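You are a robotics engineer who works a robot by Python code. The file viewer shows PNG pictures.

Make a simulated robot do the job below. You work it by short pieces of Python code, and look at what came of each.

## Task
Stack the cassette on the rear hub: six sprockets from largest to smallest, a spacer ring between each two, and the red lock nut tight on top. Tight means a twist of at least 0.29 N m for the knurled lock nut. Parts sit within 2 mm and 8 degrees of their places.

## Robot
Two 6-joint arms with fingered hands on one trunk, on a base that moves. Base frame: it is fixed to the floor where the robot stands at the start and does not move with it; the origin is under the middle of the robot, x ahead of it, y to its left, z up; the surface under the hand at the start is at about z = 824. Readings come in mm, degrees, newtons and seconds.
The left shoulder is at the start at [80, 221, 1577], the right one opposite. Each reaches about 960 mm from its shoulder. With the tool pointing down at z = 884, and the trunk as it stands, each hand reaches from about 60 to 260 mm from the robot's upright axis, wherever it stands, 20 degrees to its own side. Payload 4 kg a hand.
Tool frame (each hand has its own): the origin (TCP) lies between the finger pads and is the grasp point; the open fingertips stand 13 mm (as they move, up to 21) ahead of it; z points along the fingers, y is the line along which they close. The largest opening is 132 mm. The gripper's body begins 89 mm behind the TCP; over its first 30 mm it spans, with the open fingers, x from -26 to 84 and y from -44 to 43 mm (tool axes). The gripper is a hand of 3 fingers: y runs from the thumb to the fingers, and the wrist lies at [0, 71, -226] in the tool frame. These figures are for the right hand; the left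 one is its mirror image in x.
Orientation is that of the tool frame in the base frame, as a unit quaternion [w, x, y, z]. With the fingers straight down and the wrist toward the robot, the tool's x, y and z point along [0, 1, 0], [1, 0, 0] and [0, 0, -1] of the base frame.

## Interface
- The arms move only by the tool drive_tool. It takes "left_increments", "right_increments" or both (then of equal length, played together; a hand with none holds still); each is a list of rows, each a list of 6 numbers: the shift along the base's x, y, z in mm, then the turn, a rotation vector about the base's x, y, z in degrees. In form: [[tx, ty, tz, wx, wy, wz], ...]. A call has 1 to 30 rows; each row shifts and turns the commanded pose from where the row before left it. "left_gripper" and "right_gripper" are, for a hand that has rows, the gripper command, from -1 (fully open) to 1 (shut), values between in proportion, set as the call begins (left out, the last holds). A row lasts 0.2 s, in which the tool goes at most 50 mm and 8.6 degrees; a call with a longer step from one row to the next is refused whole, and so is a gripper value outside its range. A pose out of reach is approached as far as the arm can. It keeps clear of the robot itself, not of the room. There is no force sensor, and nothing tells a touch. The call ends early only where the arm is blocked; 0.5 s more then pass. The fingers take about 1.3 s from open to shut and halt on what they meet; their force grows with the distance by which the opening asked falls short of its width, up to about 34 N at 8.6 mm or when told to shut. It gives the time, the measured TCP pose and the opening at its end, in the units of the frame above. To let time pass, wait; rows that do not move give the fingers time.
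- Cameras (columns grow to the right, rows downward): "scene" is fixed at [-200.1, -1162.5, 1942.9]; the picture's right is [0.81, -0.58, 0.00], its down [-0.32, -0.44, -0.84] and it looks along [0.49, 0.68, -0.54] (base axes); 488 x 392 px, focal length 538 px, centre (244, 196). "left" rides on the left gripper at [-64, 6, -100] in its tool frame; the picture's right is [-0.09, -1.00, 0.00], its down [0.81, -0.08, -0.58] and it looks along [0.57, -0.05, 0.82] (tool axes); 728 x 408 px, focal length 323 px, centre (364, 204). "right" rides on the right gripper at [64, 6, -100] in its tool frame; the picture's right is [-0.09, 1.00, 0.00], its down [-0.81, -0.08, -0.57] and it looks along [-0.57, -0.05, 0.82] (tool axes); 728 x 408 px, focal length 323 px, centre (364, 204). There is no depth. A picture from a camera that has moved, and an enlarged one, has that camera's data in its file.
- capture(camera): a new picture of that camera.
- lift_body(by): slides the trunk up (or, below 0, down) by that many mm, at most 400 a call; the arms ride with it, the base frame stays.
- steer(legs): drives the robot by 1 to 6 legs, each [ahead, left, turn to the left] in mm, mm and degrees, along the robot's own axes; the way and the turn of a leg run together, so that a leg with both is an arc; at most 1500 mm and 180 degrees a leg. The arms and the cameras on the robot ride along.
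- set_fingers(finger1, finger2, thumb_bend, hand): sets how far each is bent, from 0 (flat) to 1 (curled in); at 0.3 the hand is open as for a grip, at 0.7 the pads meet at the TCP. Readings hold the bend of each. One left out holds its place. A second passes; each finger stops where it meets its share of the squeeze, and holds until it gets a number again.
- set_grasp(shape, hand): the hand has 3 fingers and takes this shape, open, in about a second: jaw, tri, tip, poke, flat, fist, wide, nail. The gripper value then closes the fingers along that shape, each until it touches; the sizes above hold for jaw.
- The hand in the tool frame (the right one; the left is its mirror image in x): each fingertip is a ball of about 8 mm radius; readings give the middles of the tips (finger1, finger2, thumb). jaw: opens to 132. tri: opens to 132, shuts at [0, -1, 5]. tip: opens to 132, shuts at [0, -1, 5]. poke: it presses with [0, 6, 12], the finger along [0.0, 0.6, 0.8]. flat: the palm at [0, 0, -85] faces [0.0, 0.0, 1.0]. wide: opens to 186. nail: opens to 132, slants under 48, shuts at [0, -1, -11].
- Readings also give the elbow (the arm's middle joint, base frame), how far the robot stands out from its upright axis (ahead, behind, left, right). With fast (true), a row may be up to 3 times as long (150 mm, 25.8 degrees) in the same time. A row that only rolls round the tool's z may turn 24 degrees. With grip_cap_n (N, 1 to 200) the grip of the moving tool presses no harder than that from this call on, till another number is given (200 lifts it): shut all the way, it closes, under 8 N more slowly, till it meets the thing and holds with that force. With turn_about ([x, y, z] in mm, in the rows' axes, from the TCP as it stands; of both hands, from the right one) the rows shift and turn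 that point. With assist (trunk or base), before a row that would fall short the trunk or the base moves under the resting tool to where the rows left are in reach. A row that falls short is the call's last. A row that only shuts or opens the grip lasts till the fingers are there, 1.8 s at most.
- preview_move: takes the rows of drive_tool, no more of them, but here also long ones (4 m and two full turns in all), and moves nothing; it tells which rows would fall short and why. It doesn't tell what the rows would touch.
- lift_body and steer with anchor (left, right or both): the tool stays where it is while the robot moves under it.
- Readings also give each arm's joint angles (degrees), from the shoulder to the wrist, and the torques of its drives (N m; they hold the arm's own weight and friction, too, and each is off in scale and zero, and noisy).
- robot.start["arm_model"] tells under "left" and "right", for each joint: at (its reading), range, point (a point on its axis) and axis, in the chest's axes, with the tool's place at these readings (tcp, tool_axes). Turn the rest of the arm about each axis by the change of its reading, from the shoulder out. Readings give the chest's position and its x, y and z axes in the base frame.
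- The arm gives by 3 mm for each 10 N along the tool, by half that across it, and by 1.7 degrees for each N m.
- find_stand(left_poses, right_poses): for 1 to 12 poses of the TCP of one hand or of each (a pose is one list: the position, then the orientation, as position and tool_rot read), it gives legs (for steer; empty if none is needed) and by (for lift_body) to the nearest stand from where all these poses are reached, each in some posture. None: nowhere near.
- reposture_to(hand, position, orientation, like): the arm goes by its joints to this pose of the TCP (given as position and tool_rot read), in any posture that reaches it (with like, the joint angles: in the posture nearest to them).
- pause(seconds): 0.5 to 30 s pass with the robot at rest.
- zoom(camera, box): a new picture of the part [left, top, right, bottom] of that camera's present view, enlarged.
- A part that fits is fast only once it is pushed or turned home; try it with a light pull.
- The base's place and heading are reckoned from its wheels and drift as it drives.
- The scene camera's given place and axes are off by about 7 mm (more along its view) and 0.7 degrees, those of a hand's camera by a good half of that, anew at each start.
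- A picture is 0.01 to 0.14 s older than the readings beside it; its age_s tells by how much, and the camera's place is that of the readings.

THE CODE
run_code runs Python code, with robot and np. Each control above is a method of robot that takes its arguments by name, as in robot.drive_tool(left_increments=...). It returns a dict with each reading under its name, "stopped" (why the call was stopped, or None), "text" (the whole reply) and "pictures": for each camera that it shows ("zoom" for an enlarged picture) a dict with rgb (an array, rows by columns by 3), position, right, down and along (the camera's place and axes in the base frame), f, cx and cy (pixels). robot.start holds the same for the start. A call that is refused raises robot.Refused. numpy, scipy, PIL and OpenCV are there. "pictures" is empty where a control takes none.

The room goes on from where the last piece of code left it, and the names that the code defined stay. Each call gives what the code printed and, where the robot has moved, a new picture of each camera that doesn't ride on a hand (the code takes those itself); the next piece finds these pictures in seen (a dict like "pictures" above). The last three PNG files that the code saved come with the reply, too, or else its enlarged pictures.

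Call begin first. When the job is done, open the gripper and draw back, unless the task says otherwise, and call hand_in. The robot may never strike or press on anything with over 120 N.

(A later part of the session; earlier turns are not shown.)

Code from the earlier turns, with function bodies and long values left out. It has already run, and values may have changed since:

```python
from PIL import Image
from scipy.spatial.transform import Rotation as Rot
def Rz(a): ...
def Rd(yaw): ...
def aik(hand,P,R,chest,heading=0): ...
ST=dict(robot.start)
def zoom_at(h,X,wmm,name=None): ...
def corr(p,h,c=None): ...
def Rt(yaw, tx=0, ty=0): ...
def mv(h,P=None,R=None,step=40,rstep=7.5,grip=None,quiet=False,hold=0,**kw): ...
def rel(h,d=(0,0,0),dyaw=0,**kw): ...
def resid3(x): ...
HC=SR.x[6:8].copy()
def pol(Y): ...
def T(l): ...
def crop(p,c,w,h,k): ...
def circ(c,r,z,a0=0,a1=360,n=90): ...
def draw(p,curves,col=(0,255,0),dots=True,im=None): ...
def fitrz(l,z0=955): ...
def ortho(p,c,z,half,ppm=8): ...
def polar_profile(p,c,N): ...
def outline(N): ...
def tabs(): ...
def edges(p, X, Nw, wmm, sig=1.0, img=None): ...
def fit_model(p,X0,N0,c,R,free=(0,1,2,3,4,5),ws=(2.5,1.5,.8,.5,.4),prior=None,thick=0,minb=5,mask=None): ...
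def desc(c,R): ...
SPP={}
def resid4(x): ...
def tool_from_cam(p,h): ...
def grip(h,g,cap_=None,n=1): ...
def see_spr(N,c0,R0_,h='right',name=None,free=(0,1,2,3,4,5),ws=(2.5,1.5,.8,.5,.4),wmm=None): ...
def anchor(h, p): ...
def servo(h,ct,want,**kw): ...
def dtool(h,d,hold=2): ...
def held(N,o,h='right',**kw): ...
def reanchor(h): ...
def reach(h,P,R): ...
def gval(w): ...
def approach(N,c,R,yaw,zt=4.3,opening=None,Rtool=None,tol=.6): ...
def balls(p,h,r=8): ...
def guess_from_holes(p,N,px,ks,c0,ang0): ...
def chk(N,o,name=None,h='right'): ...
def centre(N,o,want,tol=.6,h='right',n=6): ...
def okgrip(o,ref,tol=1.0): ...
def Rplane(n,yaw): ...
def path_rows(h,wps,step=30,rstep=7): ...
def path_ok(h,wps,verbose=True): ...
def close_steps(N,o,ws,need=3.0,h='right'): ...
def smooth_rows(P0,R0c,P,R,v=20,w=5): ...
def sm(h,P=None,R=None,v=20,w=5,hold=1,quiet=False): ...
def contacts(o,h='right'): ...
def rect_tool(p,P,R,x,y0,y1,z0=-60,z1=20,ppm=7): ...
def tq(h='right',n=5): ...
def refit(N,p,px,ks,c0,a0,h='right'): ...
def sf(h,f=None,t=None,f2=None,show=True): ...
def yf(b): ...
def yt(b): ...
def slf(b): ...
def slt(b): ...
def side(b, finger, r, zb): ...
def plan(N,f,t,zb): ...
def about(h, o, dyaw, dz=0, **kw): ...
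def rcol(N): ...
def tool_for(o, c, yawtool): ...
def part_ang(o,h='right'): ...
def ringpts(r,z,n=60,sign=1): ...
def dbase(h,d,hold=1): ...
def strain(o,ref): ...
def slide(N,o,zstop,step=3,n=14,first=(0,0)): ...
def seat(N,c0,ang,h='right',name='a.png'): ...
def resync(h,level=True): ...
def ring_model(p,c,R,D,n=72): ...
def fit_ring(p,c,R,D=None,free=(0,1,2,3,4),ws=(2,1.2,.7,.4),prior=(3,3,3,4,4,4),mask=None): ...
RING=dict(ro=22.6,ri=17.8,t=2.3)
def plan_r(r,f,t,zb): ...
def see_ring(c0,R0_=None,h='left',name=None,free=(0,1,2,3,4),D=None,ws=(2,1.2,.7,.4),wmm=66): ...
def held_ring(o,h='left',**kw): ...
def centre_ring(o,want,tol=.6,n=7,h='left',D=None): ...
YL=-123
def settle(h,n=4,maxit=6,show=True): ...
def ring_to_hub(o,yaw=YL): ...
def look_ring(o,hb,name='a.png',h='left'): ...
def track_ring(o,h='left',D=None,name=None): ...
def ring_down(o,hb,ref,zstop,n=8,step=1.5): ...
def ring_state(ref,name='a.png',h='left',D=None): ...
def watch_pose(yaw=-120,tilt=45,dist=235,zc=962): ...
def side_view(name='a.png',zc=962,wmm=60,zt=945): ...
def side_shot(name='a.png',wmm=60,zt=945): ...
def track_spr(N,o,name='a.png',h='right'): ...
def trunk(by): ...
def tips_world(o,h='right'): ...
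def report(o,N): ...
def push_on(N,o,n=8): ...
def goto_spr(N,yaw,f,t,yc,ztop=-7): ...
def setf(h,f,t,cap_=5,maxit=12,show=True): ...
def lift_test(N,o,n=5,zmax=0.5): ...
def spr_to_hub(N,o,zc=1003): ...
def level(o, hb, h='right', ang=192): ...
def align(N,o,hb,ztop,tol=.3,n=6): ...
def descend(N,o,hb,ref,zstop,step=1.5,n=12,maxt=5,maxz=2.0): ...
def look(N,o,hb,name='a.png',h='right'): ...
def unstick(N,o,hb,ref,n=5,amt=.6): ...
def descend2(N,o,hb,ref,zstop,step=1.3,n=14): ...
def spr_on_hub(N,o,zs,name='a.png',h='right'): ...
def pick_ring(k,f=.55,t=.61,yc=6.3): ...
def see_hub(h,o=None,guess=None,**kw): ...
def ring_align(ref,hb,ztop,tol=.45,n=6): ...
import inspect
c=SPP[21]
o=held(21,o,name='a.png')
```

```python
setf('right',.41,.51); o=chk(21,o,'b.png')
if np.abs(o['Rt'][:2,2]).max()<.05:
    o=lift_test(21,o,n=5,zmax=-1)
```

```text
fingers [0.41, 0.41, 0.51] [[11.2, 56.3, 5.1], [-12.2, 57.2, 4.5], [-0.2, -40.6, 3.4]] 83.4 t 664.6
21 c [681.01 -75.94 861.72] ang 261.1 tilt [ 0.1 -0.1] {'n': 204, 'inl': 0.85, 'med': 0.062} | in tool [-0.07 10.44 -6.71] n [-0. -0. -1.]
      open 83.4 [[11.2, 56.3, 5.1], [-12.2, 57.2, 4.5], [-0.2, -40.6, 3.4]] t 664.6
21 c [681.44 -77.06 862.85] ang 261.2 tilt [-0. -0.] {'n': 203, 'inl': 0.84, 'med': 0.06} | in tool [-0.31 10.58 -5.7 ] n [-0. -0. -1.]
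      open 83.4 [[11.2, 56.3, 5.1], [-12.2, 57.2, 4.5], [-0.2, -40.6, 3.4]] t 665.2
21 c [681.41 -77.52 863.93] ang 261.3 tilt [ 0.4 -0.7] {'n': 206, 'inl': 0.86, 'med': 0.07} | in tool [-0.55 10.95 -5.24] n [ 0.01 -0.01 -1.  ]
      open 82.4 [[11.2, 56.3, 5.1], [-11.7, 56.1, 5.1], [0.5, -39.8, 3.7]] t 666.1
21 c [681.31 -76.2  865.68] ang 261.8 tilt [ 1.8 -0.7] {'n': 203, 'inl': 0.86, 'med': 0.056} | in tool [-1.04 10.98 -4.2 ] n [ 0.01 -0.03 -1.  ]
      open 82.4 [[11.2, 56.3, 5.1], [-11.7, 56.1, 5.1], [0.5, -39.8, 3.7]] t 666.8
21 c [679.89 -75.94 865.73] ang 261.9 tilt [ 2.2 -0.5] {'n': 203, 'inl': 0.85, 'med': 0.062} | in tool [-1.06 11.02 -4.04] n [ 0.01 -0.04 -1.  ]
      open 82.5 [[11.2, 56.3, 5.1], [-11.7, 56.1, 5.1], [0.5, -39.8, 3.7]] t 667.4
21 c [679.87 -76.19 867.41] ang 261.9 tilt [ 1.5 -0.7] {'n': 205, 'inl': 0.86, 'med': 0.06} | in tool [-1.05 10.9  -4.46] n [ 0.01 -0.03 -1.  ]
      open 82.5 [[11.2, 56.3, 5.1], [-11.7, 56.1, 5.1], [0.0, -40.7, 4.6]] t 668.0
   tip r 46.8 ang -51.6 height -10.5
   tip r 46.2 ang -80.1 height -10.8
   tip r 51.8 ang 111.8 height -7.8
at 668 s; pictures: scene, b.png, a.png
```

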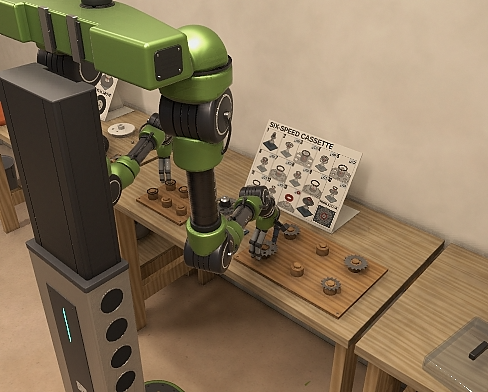

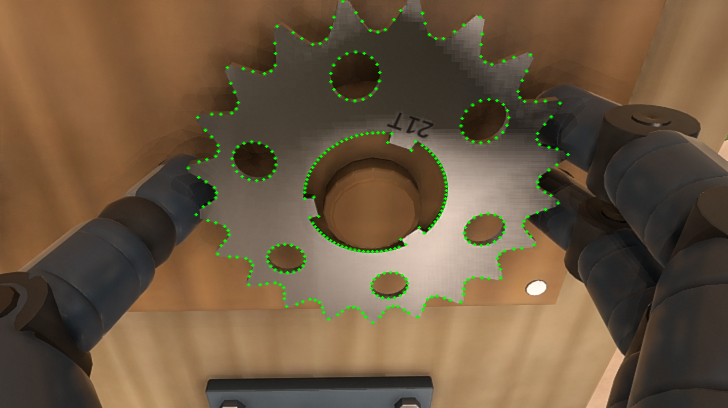

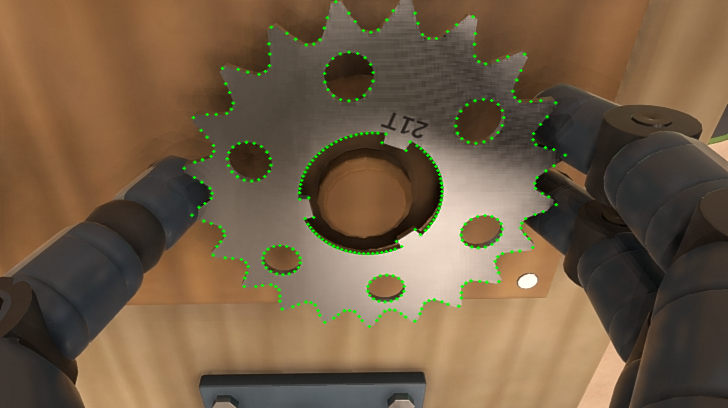

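```python
o=chk(21,o)
o,hb=spr_to_hub(21,o)
```

```text
21 c [679.87 -76.19 867.43] ang 261.9 tilt [ 1.5 -0.7] {'n': 205, 'inl': 0.85, 'med': 0.049} | in tool [-1.05 10.9  -4.48] n [ 0.01 -0.02 -1.  ]
      open 82.5 [[11.2, 56.3, 5.1], [-11.7, 56.1, 5.1], [0.0, -40.7, 4.6]] t 668.0
place yaw -234.92409586554757
worst margin 5.3 [ -45.   32.    0.   64.  -40. -110.  -78.]
21 c [678.78 -76.61 891.81] ang 261.7 tilt [ 1.5 -0.8] {'n': 205, 'inl': 0.86, 'med': 0.057} | in tool [-1.06 10.89 -4.47] n [ 0.01 -0.03 -1.  ]
21 c [ 675.38  -36.86 1004.08] ang 241.1 tilt [ 0.3 -0.4] {'n': 202, 'inl': 0.84, 'med': 0.077} | in tool [-1.13 10.88 -4.47] n [ 0.02 -0.03 -1.  ]
right t 676.7 cmd [666.14 111.58 998.8 ] yaw 125.1 err [-0.14 -2.28  0.1 ] [-0.09 -0.16  0.31] open 82.5 q [ -45.   31.    0.   67.  -41. -110.  -79.]
right t 678.6 cmd [666.14 111.58 975.8 ] yaw 125.1 err [ 0.36 -1.38 -1.3 ] [-0.13 -0.05 -0.16] open 82.5 q [ -45.   31.    0.   63.  -40. -108.  -76.]
21 c [660.53 119.8  979.78] ang 191.9 tilt [-0. -0.] {'n': 185, 'inl': 0.88, 'med': 0.09} | in tool [-1.11 10.87 -4.56] n [ 0.02 -0.03 -1.  ]
hub fixed-z [661.19 122.1    0.  ] free-z [660.92 121.87   0.52] {'n': 85, 'inl': 0.99, 'med': 0.054} | part->hub [0.4  2.08] (fixed-z [0.66 2.3 ]) part top z 979.3 ang 191.9 tilt [-0. -0.]
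at 679 s; pictures: scene, a.png
```

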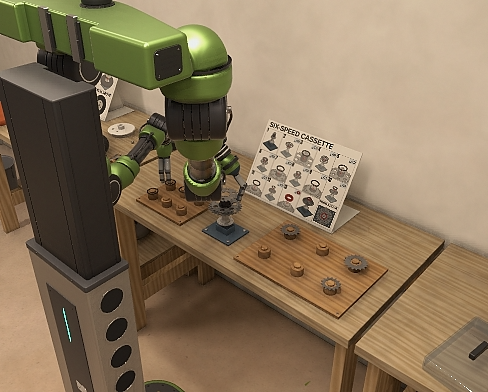

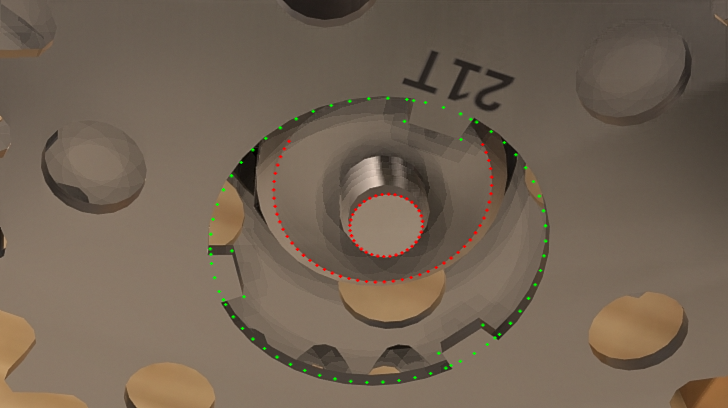

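```python
o,hb=look(21,o,hb)
o,hb=align(21,o,hb,971,tol=.8,n=2)
o,hb=align(21,o,hb,966.3)
ref=o
```

```text
21 c [660.53 119.8  979.78] ang 191.9 tilt [-0. -0.] {'n': 185, 'inl': 0.89, 'med': 0.082} | in tool [-1.12 10.87 -4.56] n [ 0.02 -0.03 -1.  ]
hub fixed-z [661.18 122.1    0.  ] free-z [660.93 121.89   0.51] {'n': 85, 'inl': 0.99, 'med': 0.054} | part->hub [0.4  2.08] (fixed-z [0.66 2.29]) part top z 979.3 ang 191.9 tilt [-0. -0.]
21 c [660.19 121.8  971.17] ang 191.9 tilt [-0.1  0.1] {'n': 198, 'inl': 0.88, 'med': 0.078} | in tool [-1.14 10.89 -4.54] n [ 0.02 -0.03 -1.  ]
hub fixed-z [661.08 122.77   0.  ] free-z [660.81 122.55   0.54] {'n': 100, 'inl': 0.86, 'med': 0.056} | part->hub [0.62 0.76] (fixed-z [0.9  0.97]) part top z 970.6 ang 191.9 tilt [-0.1  0.1]
21 c [660.16 121.13 967.87] ang 192.0 tilt [-0.1  0.2] {'n': 201, 'inl': 0.85, 'med': 0.071} | in tool [-1.21 10.9  -4.53] n [ 0.02 -0.03 -1.  ]
hub fixed-z [661.27 121.92   0.  ] free-z [660.48 121.29   1.44] {'n': 108, 'inl': 0.93, 'med': 0.049} | part->hub [0.32 0.15] (fixed-z [1.11 0.79]) part top z 966.4 ang 192.0 tilt [-0.1  0.2]
at 680 s; pictures: scene, a.png
```

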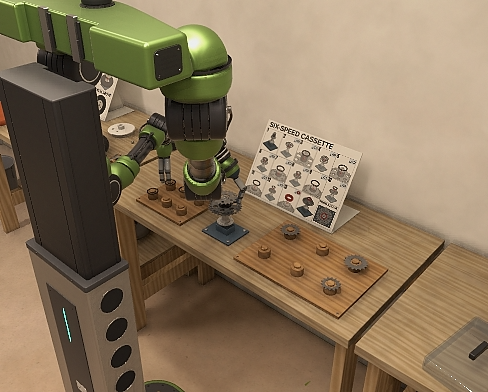

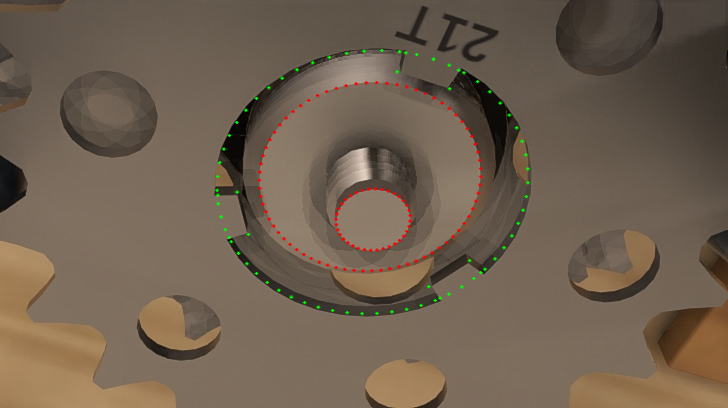

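```python
o,hb=descend2(21,o,hb,ref,960.5,n=8)
```

```text
21 c [659.   123.05 966.71] ang 192.0 tilt [-0.1  0. ] {'n': 203, 'inl': 0.83, 'med': 0.076} | in tool [-1.2  10.9  -4.55] n [ 0.01 -0.03 -1.  ]
hub fixed-z [660.44 122.93   0.  ] free-z [659.6  122.28   1.48] {'n': 108, 'inl': 0.94, 'med': 0.043} | part->hub [ 0.6  -0.78] (fixed-z [ 1.44 -0.12]) part top z 965.2 ang 192.0 tilt [-0.1  0. ]
     strain [-0.03  0.05]
21 c [660.12 122.7  966.02] ang 191.9 tilt [-0.1  0.1] {'n': 203, 'inl': 0.81, 'med': 0.075} | in tool [-1.21 10.91 -4.56] n [ 0.01 -0.03 -1.  ]
hub fixed-z [662.21 122.92   0.  ] free-z [661.18 122.12   1.79] {'n': 108, 'inl': 0.93, 'med': 0.045} | part->hub [ 1.06 -0.58] (fixed-z [2.09 0.22]) part top z 964.2 ang 191.9 tilt [-0.1  0.1]
     strain [-0.03  0.02]
21 c [659.57 119.94 964.15] ang 192.1 tilt [-0.1  0. ] {'n': 201, 'inl': 0.91, 'med': 0.079} | in tool [-1.32 11.01 -4.52] n [ 0.01 -0.03 -1.  ]
hub fixed-z [660.99 121.43   0.  ] free-z [660.19 120.79   1.37] {'n': 107, 'inl': 0.95, 'med': 0.042} | part->hub [0.62 0.84] (fixed-z [1.42 1.49]) part top z 962.8 ang 192.1 tilt [-0.1  0. ]
     strain [0.01 0.01]
21 c [661.13 121.47 963.54] ang 191.9 tilt [-0.1  0.2] {'n': 204, 'inl': 0.91, 'med': 0.079} | in tool [-1.23 10.96 -4.57] n [ 0.01 -0.03 -1.  ]
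hub fixed-z [662.25 123.13   0.  ] free-z [661.36 122.39   1.51] {'n': 108, 'inl': 0.95, 'med': 0.046} | part->hub [0.23 0.92] (fixed-z [1.11 1.66]) part top z 962.0 ang 191.9 tilt [-0.1  0.2]
     strain [-0.04  0.07]
21 c [659.9  121.42 962.38] ang 192.0 tilt [-0.6 -0.4] {'n': 203, 'inl': 0.89, 'med': 0.08} | in tool [-1.38 10.98 -4.64] n [ 0.03 -0.03 -1.  ]
hub fixed-z [660.93 123.03   0.  ] free-z [660.17 122.41   1.3 ] {'n': 107, 'inl': 0.93, 'med': 0.046} | part->hub [0.27 0.99] (fixed-z [1.04 1.61]) part top z 961.1 ang 192.0 tilt [-0.6 -0.4]
     strain [-0.11  0.65]
21 c [660.7  120.68 960.69] ang 191.9 tilt [-0.2  0. ] {'n': 204, 'inl': 0.91, 'med': 0.072} | in tool [-1.22 10.97 -4.58] n [ 0.02 -0.03 -1.  ]
hub fixed-z [661.4  121.86   0.  ] free-z [660.97 121.51   0.74] {'n': 107, 'inl': 0.99, 'med': 0.041} | part->hub [0.28 0.83] (fixed-z [0.71 1.18]) part top z 960.0 ang 191.9 tilt [-0.2  0. ]
     strain [-0.06  0.2 ]
at 683 s; pictures: scene, a.png
```

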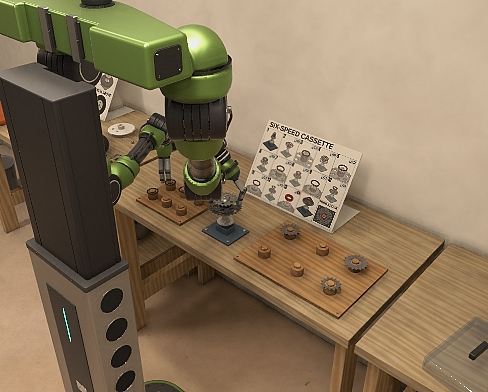

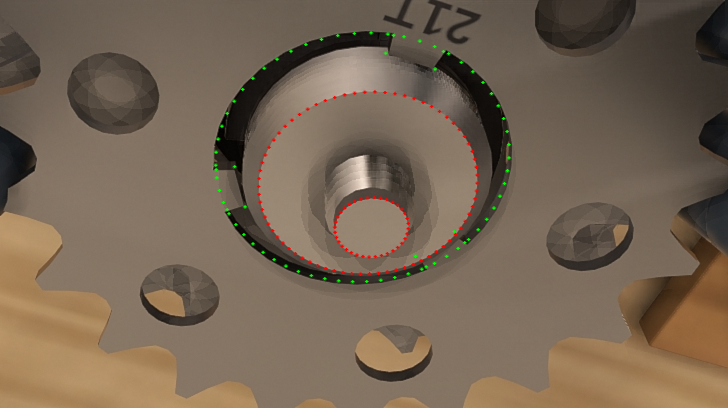

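```python
o,hb=descend2(21,o,hb,ref,953.3,n=9)
```

```text
21 c [661.2  121.67 960.49] ang 191.9 tilt [-0.3  0.1] {'n': 202, 'inl': 0.92, 'med': 0.068} | in tool [-1.22 10.95 -4.56] n [ 0.02 -0.02 -1.  ]
hub fixed-z [662.35 122.94   0.  ] free-z [661.11 121.92   2.04] {'n': 108, 'inl': 1.0, 'med': 0.039} | part->hub [-0.09  0.25] (fixed-z [1.15 1.27]) part top z 958.4 ang 191.9 tilt [-0.3  0.1]
     strain [-0.04  0.16]
21 c [661.03 121.28 958.21] ang 191.9 tilt [-0.2  0.1] {'n': 204, 'inl': 0.93, 'med': 0.054} | in tool [-1.23 10.95 -4.58] n [ 0.02 -0.03 -1.  ]
hub fixed-z [662.3  122.67   0.  ] free-z [661.14 121.73   1.84] {'n': 107, 'inl': 0.99, 'med': 0.044} | part->hub [0.11 0.46] (fixed-z [1.27 1.4 ]) part top z 956.4 ang 191.9 tilt [-0.2  0.1]
     strain [-0.05  0.1 ]
21 c [660.2  121.64 957.09] ang 191.9 tilt [0.4 0.4] {'n': 203, 'inl': 0.88, 'med': 0.073} | in tool [-0.91 11.   -4.69] n [ 0.   -0.03 -1.  ]
hub fixed-z [661.07 122.05   0.  ] free-z [660.26 121.4    1.28] {'n': 107, 'inl': 0.99, 'med': 0.044} | part->hub [ 0.06 -0.23] (fixed-z [0.87 0.41]) part top z 955.8 ang 191.9 tilt [0.4 0.4]
     strain [-0.16  0.64]
21 c [660.14 123.11 954.65] ang 191.9 tilt [-0.1  0.1] {'n': 204, 'inl': 0.8, 'med': 0.072} | in tool [-1.33 10.97 -4.58] n [ 0.01 -0.03 -1.  ]
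hub fixed-z [660.9  123.57   0.  ] free-z [660.08 122.92   1.28] {'n': 108, 'inl': 0.99, 'med': 0.046} | part->hub [-0.06 -0.19] (fixed-z [0.76 0.46]) part top z 953.4 ang 191.9 tilt [-0.1  0.1]
     strain [-0.06  0.07]
at 686 s; pictures: scene, a.png
```

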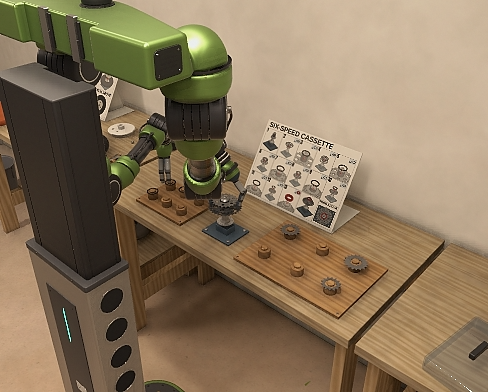

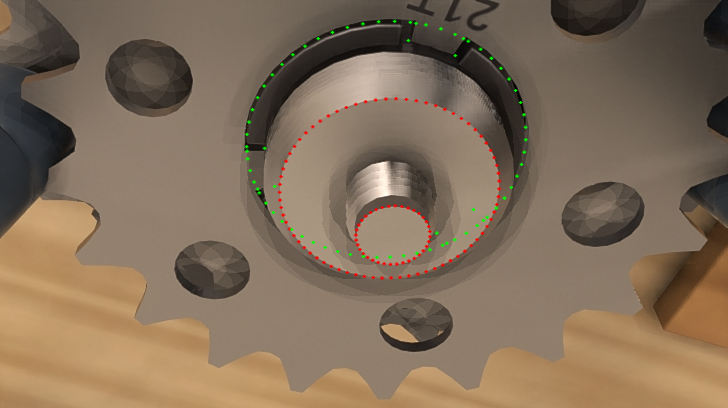

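```python
setf('right',.35,.45,cap_=200)
o2=spr_on_hub(21,o,[939.5,942,945,949])
```

```text
fingers [0.35, 0.35, 0.46] [[12.2, 64.4, 4.9], [-12.0, 65.2, 4.8], [0.2, -51.6, 4.3]] 101.7 t 689.3
21 c [659.89 122.61 940.43] ang 192.7 tilt [-0.2 -0.2] {'n': 190, 'inl': 0.86, 'med': 0.08} tool z 950.6
at 689 s; pictures: scene, a.png
```

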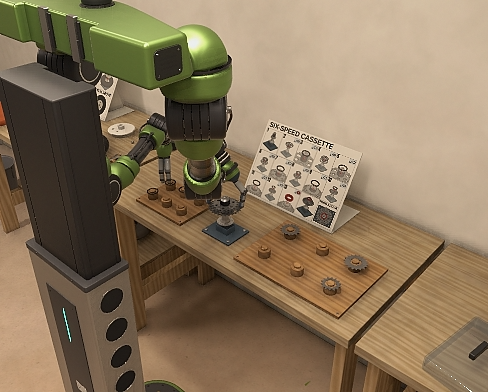

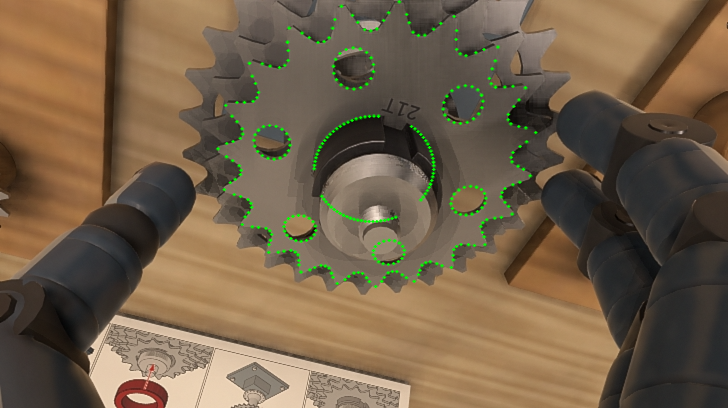

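```python
reanchor('right'); rel('right',[0,0,60]); 
try: mv('right',[770,-190,1000],Rd(150))
except RuntimeError: reanchor('right')
o=pick_ring(3)
```

```text
right t 690.3 cmd [ 665.54  112.91 1010.62] yaw 125.1 err [ 2.66 -2.51 -0.52] [-0.09 -0.16 -0.16] open 101.7 q [ -44.   31.    0.   68.  -41. -112.  -80.]
right t 692.7 cmd [ 770. -190. 1000.] yaw 150.0 err [-1.  -5.2  1.5] [ 0.21 -0.14  0.1 ] open 101.7 q [  -8.    7.    0.  102.  -30.  -82. -133.]
fingers [0.49, 0.49, 0.55] [[-11.5, 42.5, 5.4], [12.9, 42.4, 5.4], [0.0, -33.8, 3.7]] 62.5 t 695.3
worst margin 7.9 [  30.    5.    0.   99.  -10.  -65. -164.]
ring c [555.06 456.89 864.79] tilt [0. 0.] {'n': 144, 'inl': 1.0, 'med': 0.029} | in tool [ 4.46  6.55 32.44] n [-0. -0. -1.] open 62.5
ring c [554.66 457.46 864.39] tilt [0. 0.] {'n': 144, 'inl': 1.0, 'med': 0.028} | in tool [-0.55  5.91 18.2 ] n [-0. -0. -1.] open 62.5
ring c [555.46 456.62 864.39] tilt [0. 0.] {'n': 144, 'inl': 0.99, 'med': 0.025} | in tool [-1.32  5.01 -8.97] n [-0.  0. -1.] open 62.5
ring c [555.13 457.73 864.17] tilt [0. 0.] {'n': 144, 'inl': 0.99, 'med': 0.035} | in tool [-0.86  7.06 -8.07] n [-0.01 -0.   -1.  ] open 62.5
ring c [554.58 457.42 864.08] tilt [0. 0.] {'n': 144, 'inl': 0.99, 'med': 0.031} | in tool [-0.56  6.91 -9.02] n [-0.01 -0.   -1.  ] open 62.5
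ring c [555.19 457.52 864.71] tilt [0. 0.] {'n': 144, 'inl': 0.99, 'med': 0.025} | in tool [ 0.19  5.89 -8.02] n [-0. -0. -1.] open 62.5
fingers [0.55, 0.55, 0.61] [[-12.1, 32.7, 4.9], [11.9, 32.8, 6.4], [0.1, -24.2, 4.4]] 43.3 t 704.6
ring c [555.17 457.62 864.8 ] tilt [ 0.1 -0.2] {'n': 143, 'inl': 0.98, 'med': 0.021} | in tool [ 0.11  5.94 -8.12] n [-0. -0. -1.] open 43.3
ring c [555.35 456.79 865.08] tilt [ 0.1 -0.2] {'n': 140, 'inl': 0.98, 'med': 0.03} | in tool [-0.21  6.89 -6.25] n [-0. -0. -1.] open 43.3
ring c [556.42 456.79 863.94] tilt [ 0.7 -0.2] {'n': 143, 'inl': 0.97, 'med': 0.035} | in tool [-0.07  6.42 -4.55] n [ 0.01 -0.01 -1.  ] open 43.3
ring c [556.05 456.39 866.14] tilt [0.4 0.1] {'n': 141, 'inl': 0.94, 'med': 0.049} | in tool [-0.06  6.42 -4.44] n [ 0.   -0.01 -1.  ] open 43.3
ring c [556.86 457.7  868.7 ] tilt [0.2 0. ] {'n': 141, 'inl': 0.94, 'med': 0.055} | in tool [-0.17  6.4  -4.55] n [-0.   -0.01 -1.  ] open 43.3
ring c [555.72 455.87 872.52] tilt [0.3 0.1] {'n': 141, 'inl': 0.95, 'med': 0.04} | in tool [-0.11  6.41 -4.5 ] n [ 0.   -0.01 -1.  ] open 43.3
ring c [554.96 456.7  871.15] tilt [0.4 0. ] {'n': 142, 'inl': 0.94, 'med': 0.043} | in tool [-0.13  6.41 -4.55] n [ 0.   -0.01 -1.  ] open 43.3
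at 708 s; pictures: scene, a.png
```

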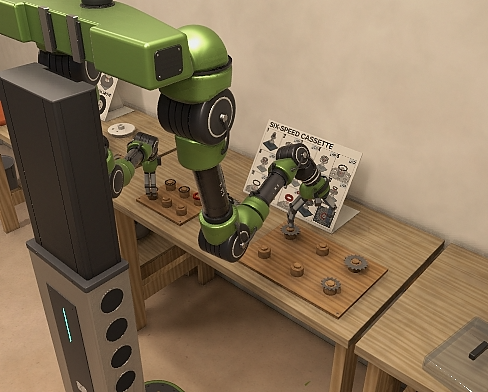

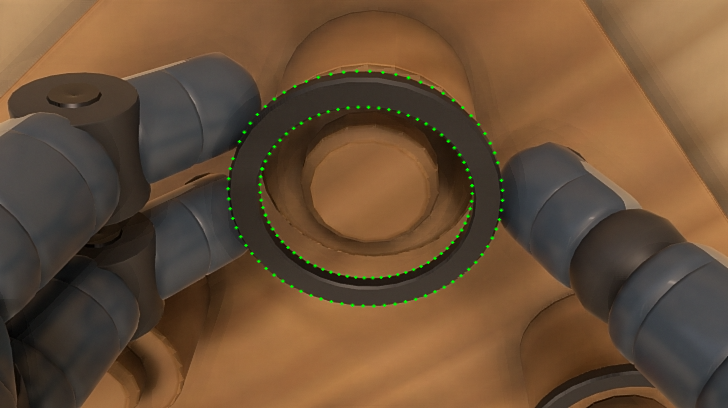

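```python
for f,t in ((.55,.61),(.55,.60),(.54,.61),(.545,.605),(.54,.60)):
    print(f,t,[(zb,tuple(np.round(plan_r(22.6,f,t,zb),1))) for zb in (-3,-1.5,0,1.5,3,4.5)])
o=ring_to_hub(o); ref=o
hb=see_hub('left',ref,rbore=17.8,wmm=56)
hb=ring_align(ref,hb,966,tol=1,n=3)
hb=ring_align(ref,hb,960)
o=held_ring(ref,name='b.png')
```

```text
0.55 0.61 [(-3, (np.float64(7.1), np.float64(3.5))), (-1.5, (np.float64(6.7), np.float64(1.6))), (0, (np.float64(6.4), np.float64(-0.4))), (1.5, (np.float64(6.1), np.float64(-2.1))), (3, (np.float64(5.9), np.float64(-3.1))), (4.5, (np.float64(5.8), np.float64(-3.5)))]
0.55 0.6 [(-3, (np.float64(6.3), np.float64(5.2))), (-1.5, (np.float64(5.9), np.float64(3.2))), (0, (np.float64(5.6), np.float64(1.2))), (1.5, (np.float64(5.3), np.float64(-0.5))), (3, (np.float64(5.1), np.float64(-1.5))), (4.5, (np.float64(5.0), np.float64(-1.8)))]
0.54 0.61 [(-3, (np.float64(7.9), np.float64(5.1))), (-1.5, (np.float64(7.6), np.float64(3.2))), (0, (np.float64(7.3), np.float64(1.3))), (1.5, (np.float64(7.0), np.float64(-0.4))), (3, (np.float64(6.8), np.float64(-1.4))), (4.5, (np.float64(6.6), np.float64(-1.8)))]
0.545 0.605 [(-3, (np.float64(7.1), np.float64(5.1))), (-1.5, (np.float64(6.7), np.float64(3.2))), (0, (np.float64(6.4), np.float64(1.2))), (1.5, (np.float64(6.1), np.float64(-0.5))), (3, (np.float64(5.9), np.float64(-1.4))), (4.5, (np.float64(5.8), np.float64(-1.8)))]
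0.54 0.6 [(-3, (np.float64(7.0), np.float64(6.7))), (-1.5, (np.float64(6.7), np.float64(4.8))), (0, (np.float64(6.5), np.float64(2.9))), (1.5, (np.float64(6.2), np.float64(1.2))), (3, (np.float64(6.0), np.float64(0.2))), (4.5, (np.float64(5.8), np.float64(-0.2)))]
worst margin 8.8 [  28.    5.    0.  104.  -11.  -70. -163.]
ring c [ 560.5   447.62 1001.26] tilt [ 0.3 -0.5] {'n': 144, 'inl': 0.91, 'med': 0.035} | in tool [-0.14  6.41 -4.63] n [ 0.01 -0.01 -1.  ] open 43.3
left t 717.5 cmd [664.36 126.56 995.5 ] yaw -123.0 err [ 1.34 -0.76  4.2 ] [ 0.26 -0.2   0.37] open 43.3 q [ -21.    6.    0.  103.  -37.  -90. -120.]
left t 719.0 cmd [664.36 126.56 975.5 ] yaw -123.0 err [ 1.04 -1.26  1.3 ] [ 0.26 -0.2   0.37] open 43.3 q [ -21.    5.    0.  101.  -37.  -87. -118.]
ring c [660.99 121.24 982.04] tilt [-0.1 -0.4] {'n': 141, 'inl': 0.93, 'med': 0.038} | in tool [-0.03  6.37 -4.57] n [ 0.01 -0.01 -1.  ] open 43.3
hub fixed-z [662.43 120.81   0.  ] free-z [661.74 121.22   1.2 ] {'n': 80, 'inl': 0.96, 'med': 0.043} | part->hub [ 0.75 -0.01] (fixed-z [ 1.44 -0.43]) part top z 980.8 ang 0.0 tilt [-0.1 -0.4]
hub fixed-z [663.21 119.32   0.  ] free-z [661.25 120.64   3.34] {'n': 108, 'inl': 0.99, 'med': 0.048} | part->hub [-0.48 -0.83] (fixed-z [ 1.48 -2.16]) part top z 971.4 ang 0.0 tilt [-0.  -0.4]
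hub fixed-z [661.84 120.51   0.  ] free-z [661.48 120.73   0.61] {'n': 108, 'inl': 0.97, 'med': 0.047} | part->hub [-1.11  0.24] (fixed-z [-0.75  0.02]) part top z 967.0 ang 0.0 tilt [-0.  -0.3]
hub fixed-z [663.48 120.04   0.  ] free-z [661.82 121.04   2.54] {'n': 108, 'inl': 0.98, 'med': 0.037} | part->hub [-0.36  0.55] (fixed-z [ 1.3  -0.45]) part top z 964.9 ang 0.1 tilt [-0.  -0.3]
hub fixed-z [662.75 120.36   0.  ] free-z [660.82 121.64   2.9 ] {'n': 107, 'inl': 1.0, 'med': 0.041} | part->hub [-0.4  -0.12] (fixed-z [ 1.53 -1.4 ]) part top z 961.0 ang 360.0 tilt [ 0.1 -0.3]
ring c [662.34 121.43 963.08] tilt [ 2.  -0.2] {'n': 139, 'inl': 0.83, 'med': 0.073} | in tool [ 1.09  6.06 -3.8 ] n [ 0.03 -0.03 -1.  ] open 43.3
at 722 s; pictures: scene, a.png, b.png
```

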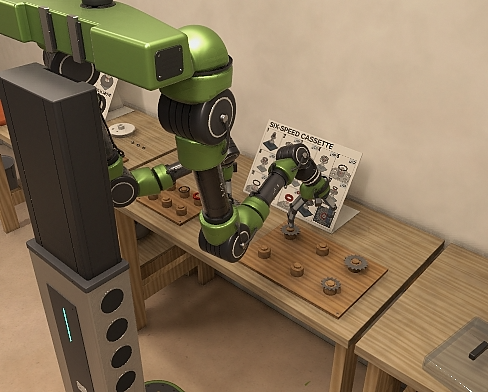

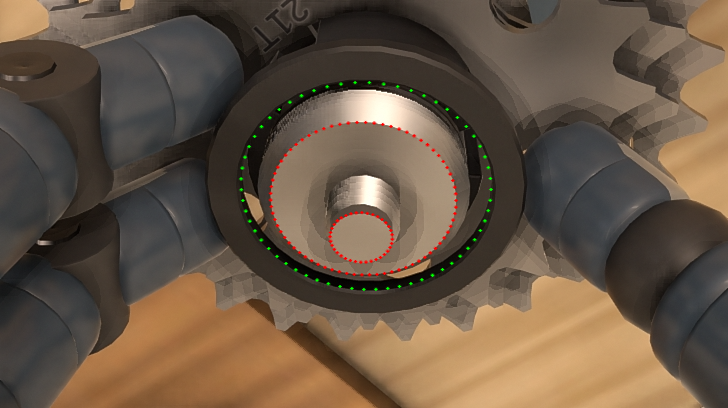

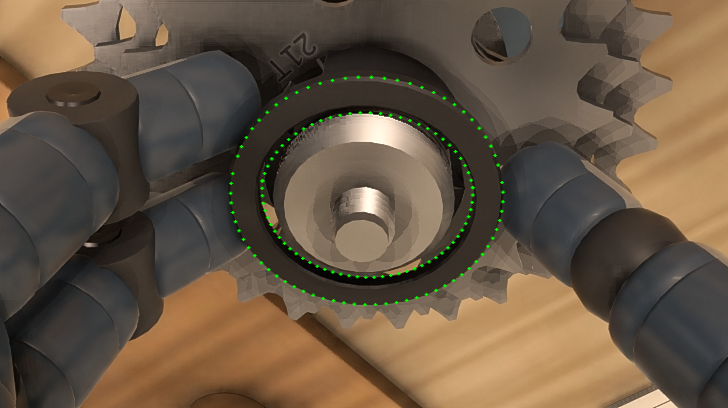

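```python
hb=ring_align(ref,hb,958.3,tol=.4,n=5)
print(ST['left_fingertips'],ST['left_position'])
setf('left',.545,.605)
o=held_ring(ref,name='b.png'); hb2=see_hub('left',o,name='a.png',rbore=17.8,wmm=56)
```

```text
hub fixed-z [662.26 120.66   0.  ] free-z [661.12 121.37   1.68] {'n': 107, 'inl': 0.95, 'med': 0.057} | part->hub [-0.26  0.18] (fixed-z [ 0.88 -0.53]) part top z 957.8 ang 360.0 tilt [ 0.  -0.3]
[[-12.1, 32.7, 4.9], [11.9, 32.8, 6.4], [0.1, -24.2, 4.4]] [665.4, 126.2, 956.2]
fingers [0.54, 0.54, 0.6] [[-12.1, 34.2, 5.3], [11.3, 34.6, 5.8], [0.3, -25.3, 3.6]] 46.5 t 725.2
ring c [661.72 121.25 957.04] tilt [-5.1  2.4] {'n': 101, 'inl': 0.58, 'med': 0.147} | in tool [ 0.4   5.93 -1.81] n [-0.09  0.   -1.  ] open 46.5
hub fixed-z [662.48 120.62   0.  ] free-z [661.19 121.41   1.89] {'n': 108, 'inl': 0.95, 'med': 0.054} | part->hub [-0.53  0.16] (fixed-z [ 0.75 -0.64]) part top z 955.1 ang 0.2 tilt [-5.1  2.4]
at 725 s; pictures: scene, b.png, a.png
```

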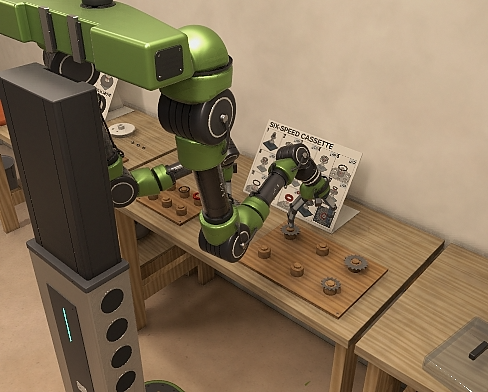

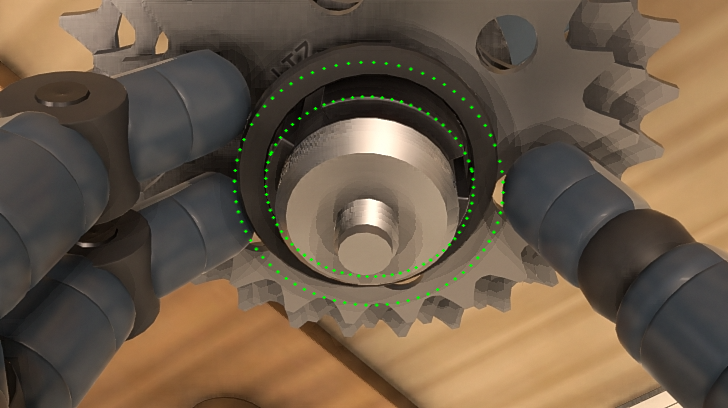

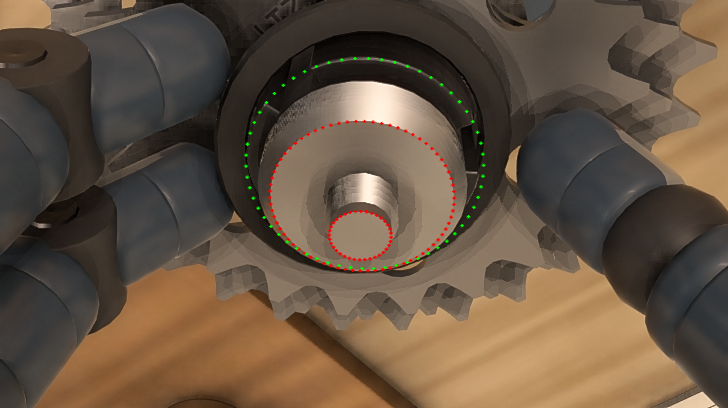

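```python
def ring_on_hub(hb,zs,name='a.png',h='left',D=None):
    D=D or RING
    p=corr(zoom_at(h,np.r_[hb['c2'][:2],np.mean(zs)+hb['c2'][2]],66),h); res=[]
    for z in zs:
        for tx,ty in ((0,0),(9,0),(-9,0),(0,9),(0,-9)):
            R0_=Rot.from_rotvec(np.radians([tx,ty,0])).as_matrix()
            c,R,inf=fit_ring(p,np.r_[hb['c2'][:2],z+hb['c2'][2]],R0_,D,ws=(1.8,1.1,.6,.35),prior=(.7,.7,3,5,5,5))
            res.append((inf['inl']*inf['n'],c,R,inf))
    res.sort(key=lambda r:-r[0])
    for s_,c,R,inf in res[:3]:
        print('ring off',(c[:2]-hb['c2'][:2]).round(1),'top z (hub frame) %.1f'%(c[2]-hb['c2'][2]),'tilt',np.degrees(R[:2,2]).round(1),'high side %.0f'%(np.degrees(np.arctan2(-R[1,2],-R[0,2]))%360),inf)
    s_,c,R,inf=res[0]; Image.fromarray(draw(p,[c+ring_model(p,c,R,D)[0]@R.T])).save(name)
    return dict(c=c,R=R,inf=inf,p=p)
setf('left',.49,.55,cap_=200)
hb=see_hub('left',ref,rbore=17.8,wmm=56)
og=ring_on_hub(hb,[941.5,945,949])
```

```text
fingers [0.49, 0.49, 0.56] [[-11.9, 42.3, 4.8], [11.1, 42.8, 5.9], [-0.3, -33.9, 4.1]] 61.3 t 727.8
hub fixed-z [662.44 120.65   0.  ] free-z [661.33 121.32   1.58] {'n': 108, 'inl': 0.97, 'med': 0.055} | part->hub [0.22 0.23] (fixed-z [ 1.33 -0.45]) part top z 958.2 ang 360.0 tilt [ 0.  -0.3]
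ring off [-0.8 -0.2] top z (hub frame) 942.6 tilt [-1.4  0. ] high side 359 {'n': 108, 'inl': 0.81, 'med': 0.089}
ring off [-0.7 -0.2] top z (hub frame) 942.6 tilt [-1.5  0.1] high side 358 {'n': 108, 'inl': 0.79, 'med': 0.093}
ring off [-0.7 -0.2] top z (hub frame) 942.5 tilt [-1.4  0. ] high side 358 {'n': 108, 'inl': 0.79, 'med': 0.086}
at 728 s; pictures: scene, a.png
```

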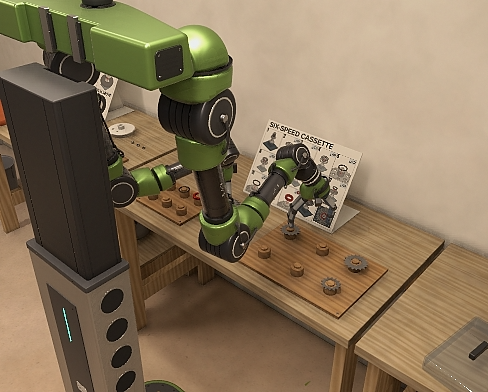

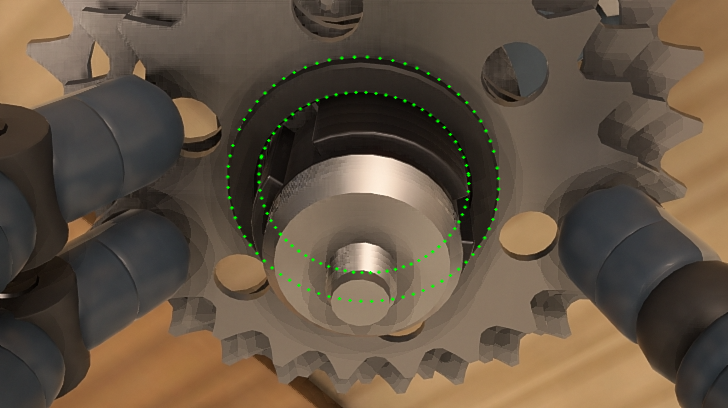

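```python
def safe(fn,*a,**k):
    try: return fn(*a,**k)
    except RuntimeError as e:
        print('(',e,')'); reanchor(a[0])
def park_left():
    safe(mv,'left',[573,180,1010],Rt(-120,0,20),quiet=True); safe(mv,'left',[575,370,960],Rd(YL),quiet=True); reanchor('left')
reanchor('left'); rel('left',[0,0,55]); side_view('a.png');
c=SPP[18]
for y0 in (160,165,170,175,180):
    Rg=Rd(y0); P1=c[:3]-Rg@[0,9.6,32]
    yp=y0-53.8; Rp=Rd(yp)
    m1=path_ok('right',[(np.r_[P1[:2],950],Rg),(c[:3]-Rg@[0,9.6,-7],Rg)],verbose=True)
    m2=path_ok('right',[(np.r_[HC,1003]-Rp@[0,9.6,-7],Rp),(np.r_[HC,950]-Rp@[0,9.6,-7],Rp)],verbose=True)
    print(y0,yp,round(m1,1),round(m2,1))
```

```text
left t 728.8 cmd [ 664.77  126.35 1010.7 ] yaw -123.0 err [ 2.93 -0.55 -0.4 ] [ 0.12 -0.28  0.37] open 61.3 q [ -21.    6.    0.  105.  -37.  -91. -121.]
worst margin 24.0 [ -20.    6.    0.  104.  -36.  -91. -122.]
left t 733.1 cmd [563.24 184.9  936.64] yaw -120.0 err [-0.04  1.7  -0.84] [-0.11  0.28  0.45] open 61.7 q [  12.  -29.    0.  113.    6.  -27. -130.]
worst margin 18.6 [   9.   20.    0.   76.  -17.  -59. -153.]
worst margin -2.6 [ -43.   35.    0.   59.  -34. -118.  -61.]
160 106.2 18.6 -2.6
worst margin 12.3 [  10.   19.    0.   77.  -13.  -58. -160.]
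worst margin -0.4 [ -43.   34.    0.   61.  -36. -115.  -66.]
165 111.2 12.3 -0.4
worst margin 5.8 [  10.   19.    0.   77.   -9.  -57. -166.]
worst margin 1.9 [ -44.   33.    0.   62.  -37. -113.  -70.]
170 116.2 5.8 1.9
worst margin -0.8 [  11.   19.    0.   77.   -5.  -57. -173.]
worst margin 4.3 [ -44.   32.    0.   64.  -39. -111.  -75.]
175 121.2 -0.8 4.3
worst margin -7.5 [  12.   19.    0.   77.   -0.  -56. -179.]
worst margin 6.8 [ -44.   31.    0.   66.  -39. -108.  -79.]
180 126.2 -7.5 6.8
at 733 s; pictures: scene, a.png
```

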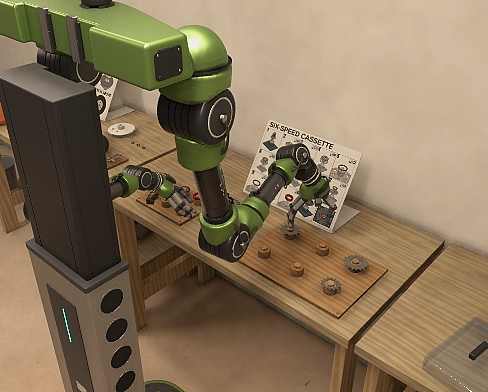

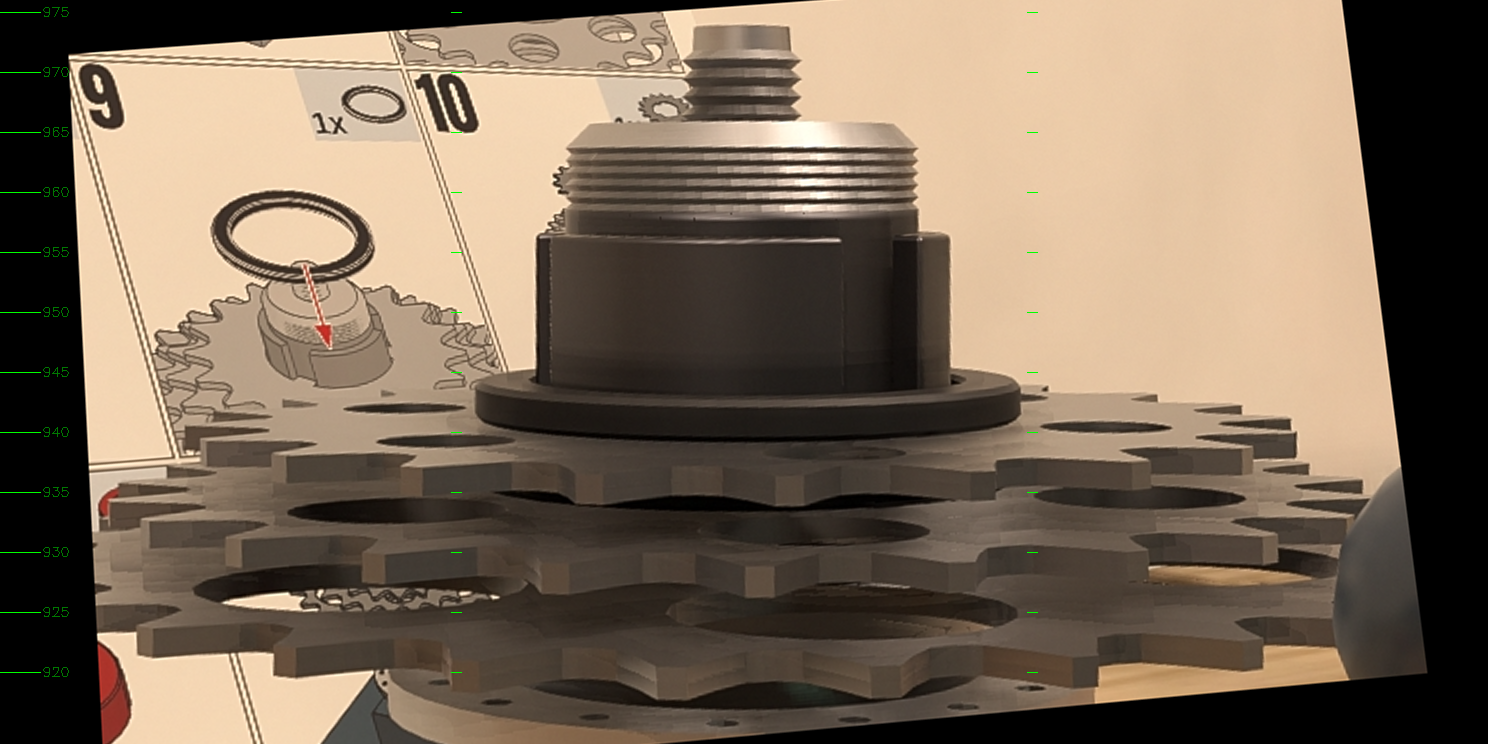

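```python
park_left()
print(ST['chest position'],ST['trunk travel left (down, up)'])
def marg(h,P,R,dz=0):
    o_=[(m,q) for q,m in aik(h,P,R,np.array(ST['chest position'])+[0,0,dz],12) if q[5]<0]
    return round(o_[0][0],1) if o_ else -99
for dz in (0,20,40,60):
    for y0 in (165,168,171):
        Rg=Rd(y0); yp=y0-53.8; Rp=Rd(yp); c=SPP[18]
        print(dz,y0,'pick',marg('right',c[:3]-Rg@[0,9.6,-8],Rg,dz),marg('right',c[:3]-Rg@[0,9.6,32],Rg,dz),'hub',marg('right',np.r_[HC,997]-Rp@[0,9.6,-5],Rp,dz),marg('right',np.r_[HC,955]-Rp@[0,9.6,-5],Rp,dz))
```

```text
[187.2, -102.9, 1517.1] [-770.0, 70.0]
0 165 pick 18.4 15.3 hub 0.0 6.3
0 168 pick 13.5 10.9 hub 1.4 7.6
0 171 pick 8.4 6.5 hub 2.8 8.8
20 165 pick 20.5 16.7 hub 2.9 9.8
20 168 pick 15.3 12.1 hub 4.2 10.9
20 171 pick 9.9 7.4 hub 5.6 12.1
40 165 pick 23.5 18.4 hub 6.0 13.8
40 168 pick 17.8 13.5 hub 7.2 14.7
40 171 pick 11.9 8.4 hub 8.5 15.8
60 165 pick 21.5 20.5 hub 9.4 18.7
60 168 pick 22.0 15.3 hub 10.6 19.4
60 171 pick 15.3 9.9 hub 11.8 20.2
at 736 s; pictures: scene
```

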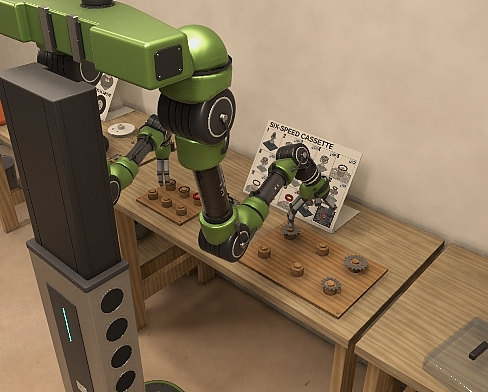

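```python
trunk(30); reanchor('left'); reanchor('right')
print(plan(18,.45,.55,-3),plan(18,.45,.55,-5),plan(18,.39,.49,-5))
setf('right',.39,.49,cap_=200)
o=goto_spr(18,169,.39,.49,9.4)
o=held(18,o,name='a.png'); contacts(o)
```

```text
chest [187.7, -101.9, 1546.9] err [ 1.13 -0.39 -0.7 ] [-1.  -3.9  1.2]
(np.float64(9.577501868818935), np.float64(0.006168482978125667)) (np.float64(9.70642305586308), np.float64(1.8277173689718111)) (np.float64(9.402272133673204), np.float64(18.8860074860226))
fingers [0.39, 0.39, 0.49] [[12.2, 60.6, 6.0], [-11.9, 59.3, 5.0], [0.2, -44.0, 4.2]] 89.5 t 740.0
worst margin 7.9 [  10.   19.    0.   74.  -10.  -54. -164.]
settled [0.39, 0.39, 0.49] [[12.2, 60.6, 6.0], [-11.9, 59.3, 5.0], [0.2, -44.0, 4.2]] 89.4 745.4
18 c [ 871.54 -301.79  862.82] ang 245.8 tilt [ 0.  -0.4] {'n': 134, 'inl': 0.99, 'med': 0.049} | in tool [ 0.73  7.35 31.56] n [ 0.   -0.01 -1.  ]
18 c [ 870.76 -302.18  863.07] ang 245.9 tilt [-0.2 -0.3] {'n': 133, 'inl': 0.98, 'med': 0.06} | in tool [ 2.01  9.15 15.65] n [ 0. -0. -1.]
18 c [ 871.27 -302.97  863.9 ] ang 245.9 tilt [-0.1 -0.2] {'n': 129, 'inl': 0.96, 'med': 0.05} | in tool [-0.83 10.85 -7.37] n [-0.   -0.01 -1.  ]
18 c [ 871.21 -301.91  863.95] ang 245.9 tilt [-0.  -0.3] {'n': 130, 'inl': 0.96, 'med': 0.044} | in tool [-0.52  8.98 -7.37] n [-0. -0. -1.]
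18 c [ 871.21 -301.92  863.95] ang 245.9 tilt [-0.  -0.3] {'n': 130, 'inl': 0.97, 'med': 0.048} | in tool [-0.52  8.98 -7.36] n [ 0.   -0.01 -1.  ]
   tip r 53.1 ang -62.8 height -13.6
   tip r 51.5 ang -89.4 height -12.6
   tip r 53.0 ang 102.5 height -11.3
at 748 s; pictures: scene, a.png
```

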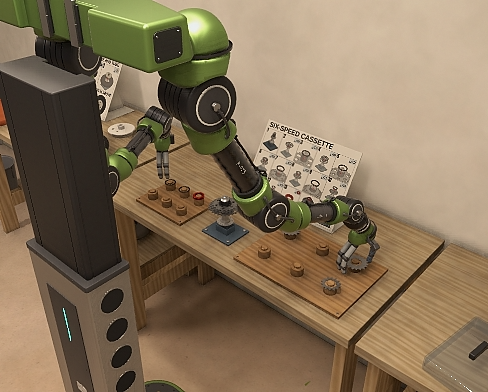

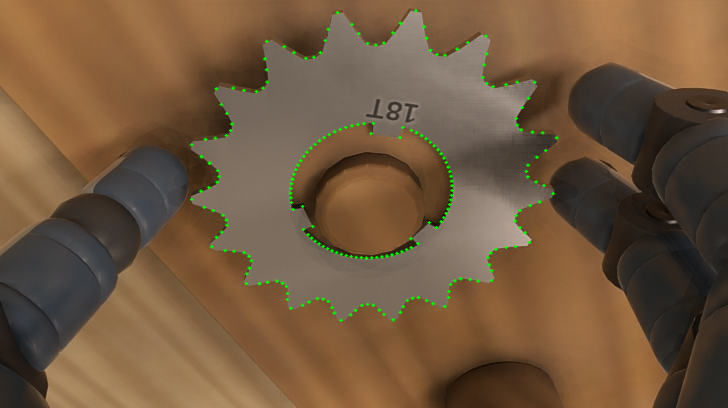

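```python
setf('right',.45,.55); o=chk(18,o,'b.png')
if np.abs(o['Rt'][:2,2]).max()<.05:
    o=lift_test(18,o,n=6,zmax=-1)
```

```text
fingers [0.45, 0.44, 0.54] [[11.7, 50.8, 4.9], [-11.5, 49.7, 5.8], [-0.4, -33.6, 3.7]] 70.1 t 751.3
18 c [ 869.95 -301.7   863.93] ang 245.8 tilt [-0.  -0.3] {'n': 129, 'inl': 0.95, 'med': 0.067} | in tool [-0.47 10.38 -7.24] n [-0. -0. -1.]
      open 70.1 [[11.7, 50.8, 4.9], [-11.5, 49.7, 5.8], [-0.4, -33.6, 3.7]] t 751.3
18 c [ 869.88 -301.62  864.42] ang 245.7 tilt [ 0.9 -0.5] {'n': 128, 'inl': 0.98, 'med': 0.047} | in tool [-0.45 10.77 -6.58] n [ 0.   -0.02 -1.  ]
      open 69.1 [[11.7, 50.8, 4.9], [-11.5, 49.7, 5.8], [0.1, -33.5, 4.6]] t 752.3
18 c [ 868.81 -300.99  865.76] ang 245.3 tilt [ 0.9 -1. ] {'n': 130, 'inl': 0.96, 'med': 0.056} | in tool [-0.42 10.71 -6.55] n [ 0.01 -0.02 -1.  ]
      open 68.6 [[11.7, 50.8, 4.9], [-11.8, 49.9, 4.6], [-0.5, -32.6, 4.2]] t 753.4
18 c [ 869.68 -300.74  867.63] ang 245.2 tilt [-0.2 -4. ] {'n': 133, 'inl': 0.95, 'med': 0.062} | in tool [-0.4  10.3  -6.42] n [ 0.06 -0.01 -1.  ]
      open 69.4 [[11.7, 50.8, 4.9], [-11.8, 49.9, 4.6], [-0.3, -33.5, 3.9]] t 754.4
18 c [ 870.58 -300.96  867.79] ang 245.0 tilt [ 0.8 -0.7] {'n': 129, 'inl': 0.95, 'med': 0.051} | in tool [-0.56 10.05 -6.3 ] n [ 0.   -0.02 -1.  ]
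      open 69.8 [[11.7, 50.8, 4.9], [-11.8, 49.8, 6.3], [-0.3, -33.5, 3.9]] t 755.5
18 c [ 870.77 -300.02  868.63] ang 244.7 tilt [ 0.5 -2.8] {'n': 131, 'inl': 0.98, 'med': 0.046} | in tool [-0.63 10.31 -6.57] n [ 0.04 -0.02 -1.  ]
      open 68.6 [[12.1, 48.9, 6.1], [-11.8, 49.5, 5.4], [0.4, -33.9, 4.8]] t 756.1
18 c [ 871.28 -301.1   869.8 ] ang 244.7 tilt [ 0.7 -2.8] {'n': 131, 'inl': 0.98, 'med': 0.05} | in tool [-0.65  9.18 -6.  ] n [ 0.04 -0.03 -1.  ]
      open 69.0 [[11.8, 48.5, 6.4], [-12.4, 49.3, 6.2], [0.4, -34.4, 4.8]] t 756.6
   tip r 41.1 ang -57.2 height -12.9
   tip r 41.3 ang -91.3 height -13.7
   tip r 43.9 ang 102.5 height -9.6
at 757 s; pictures: scene, b.png, a.png
```

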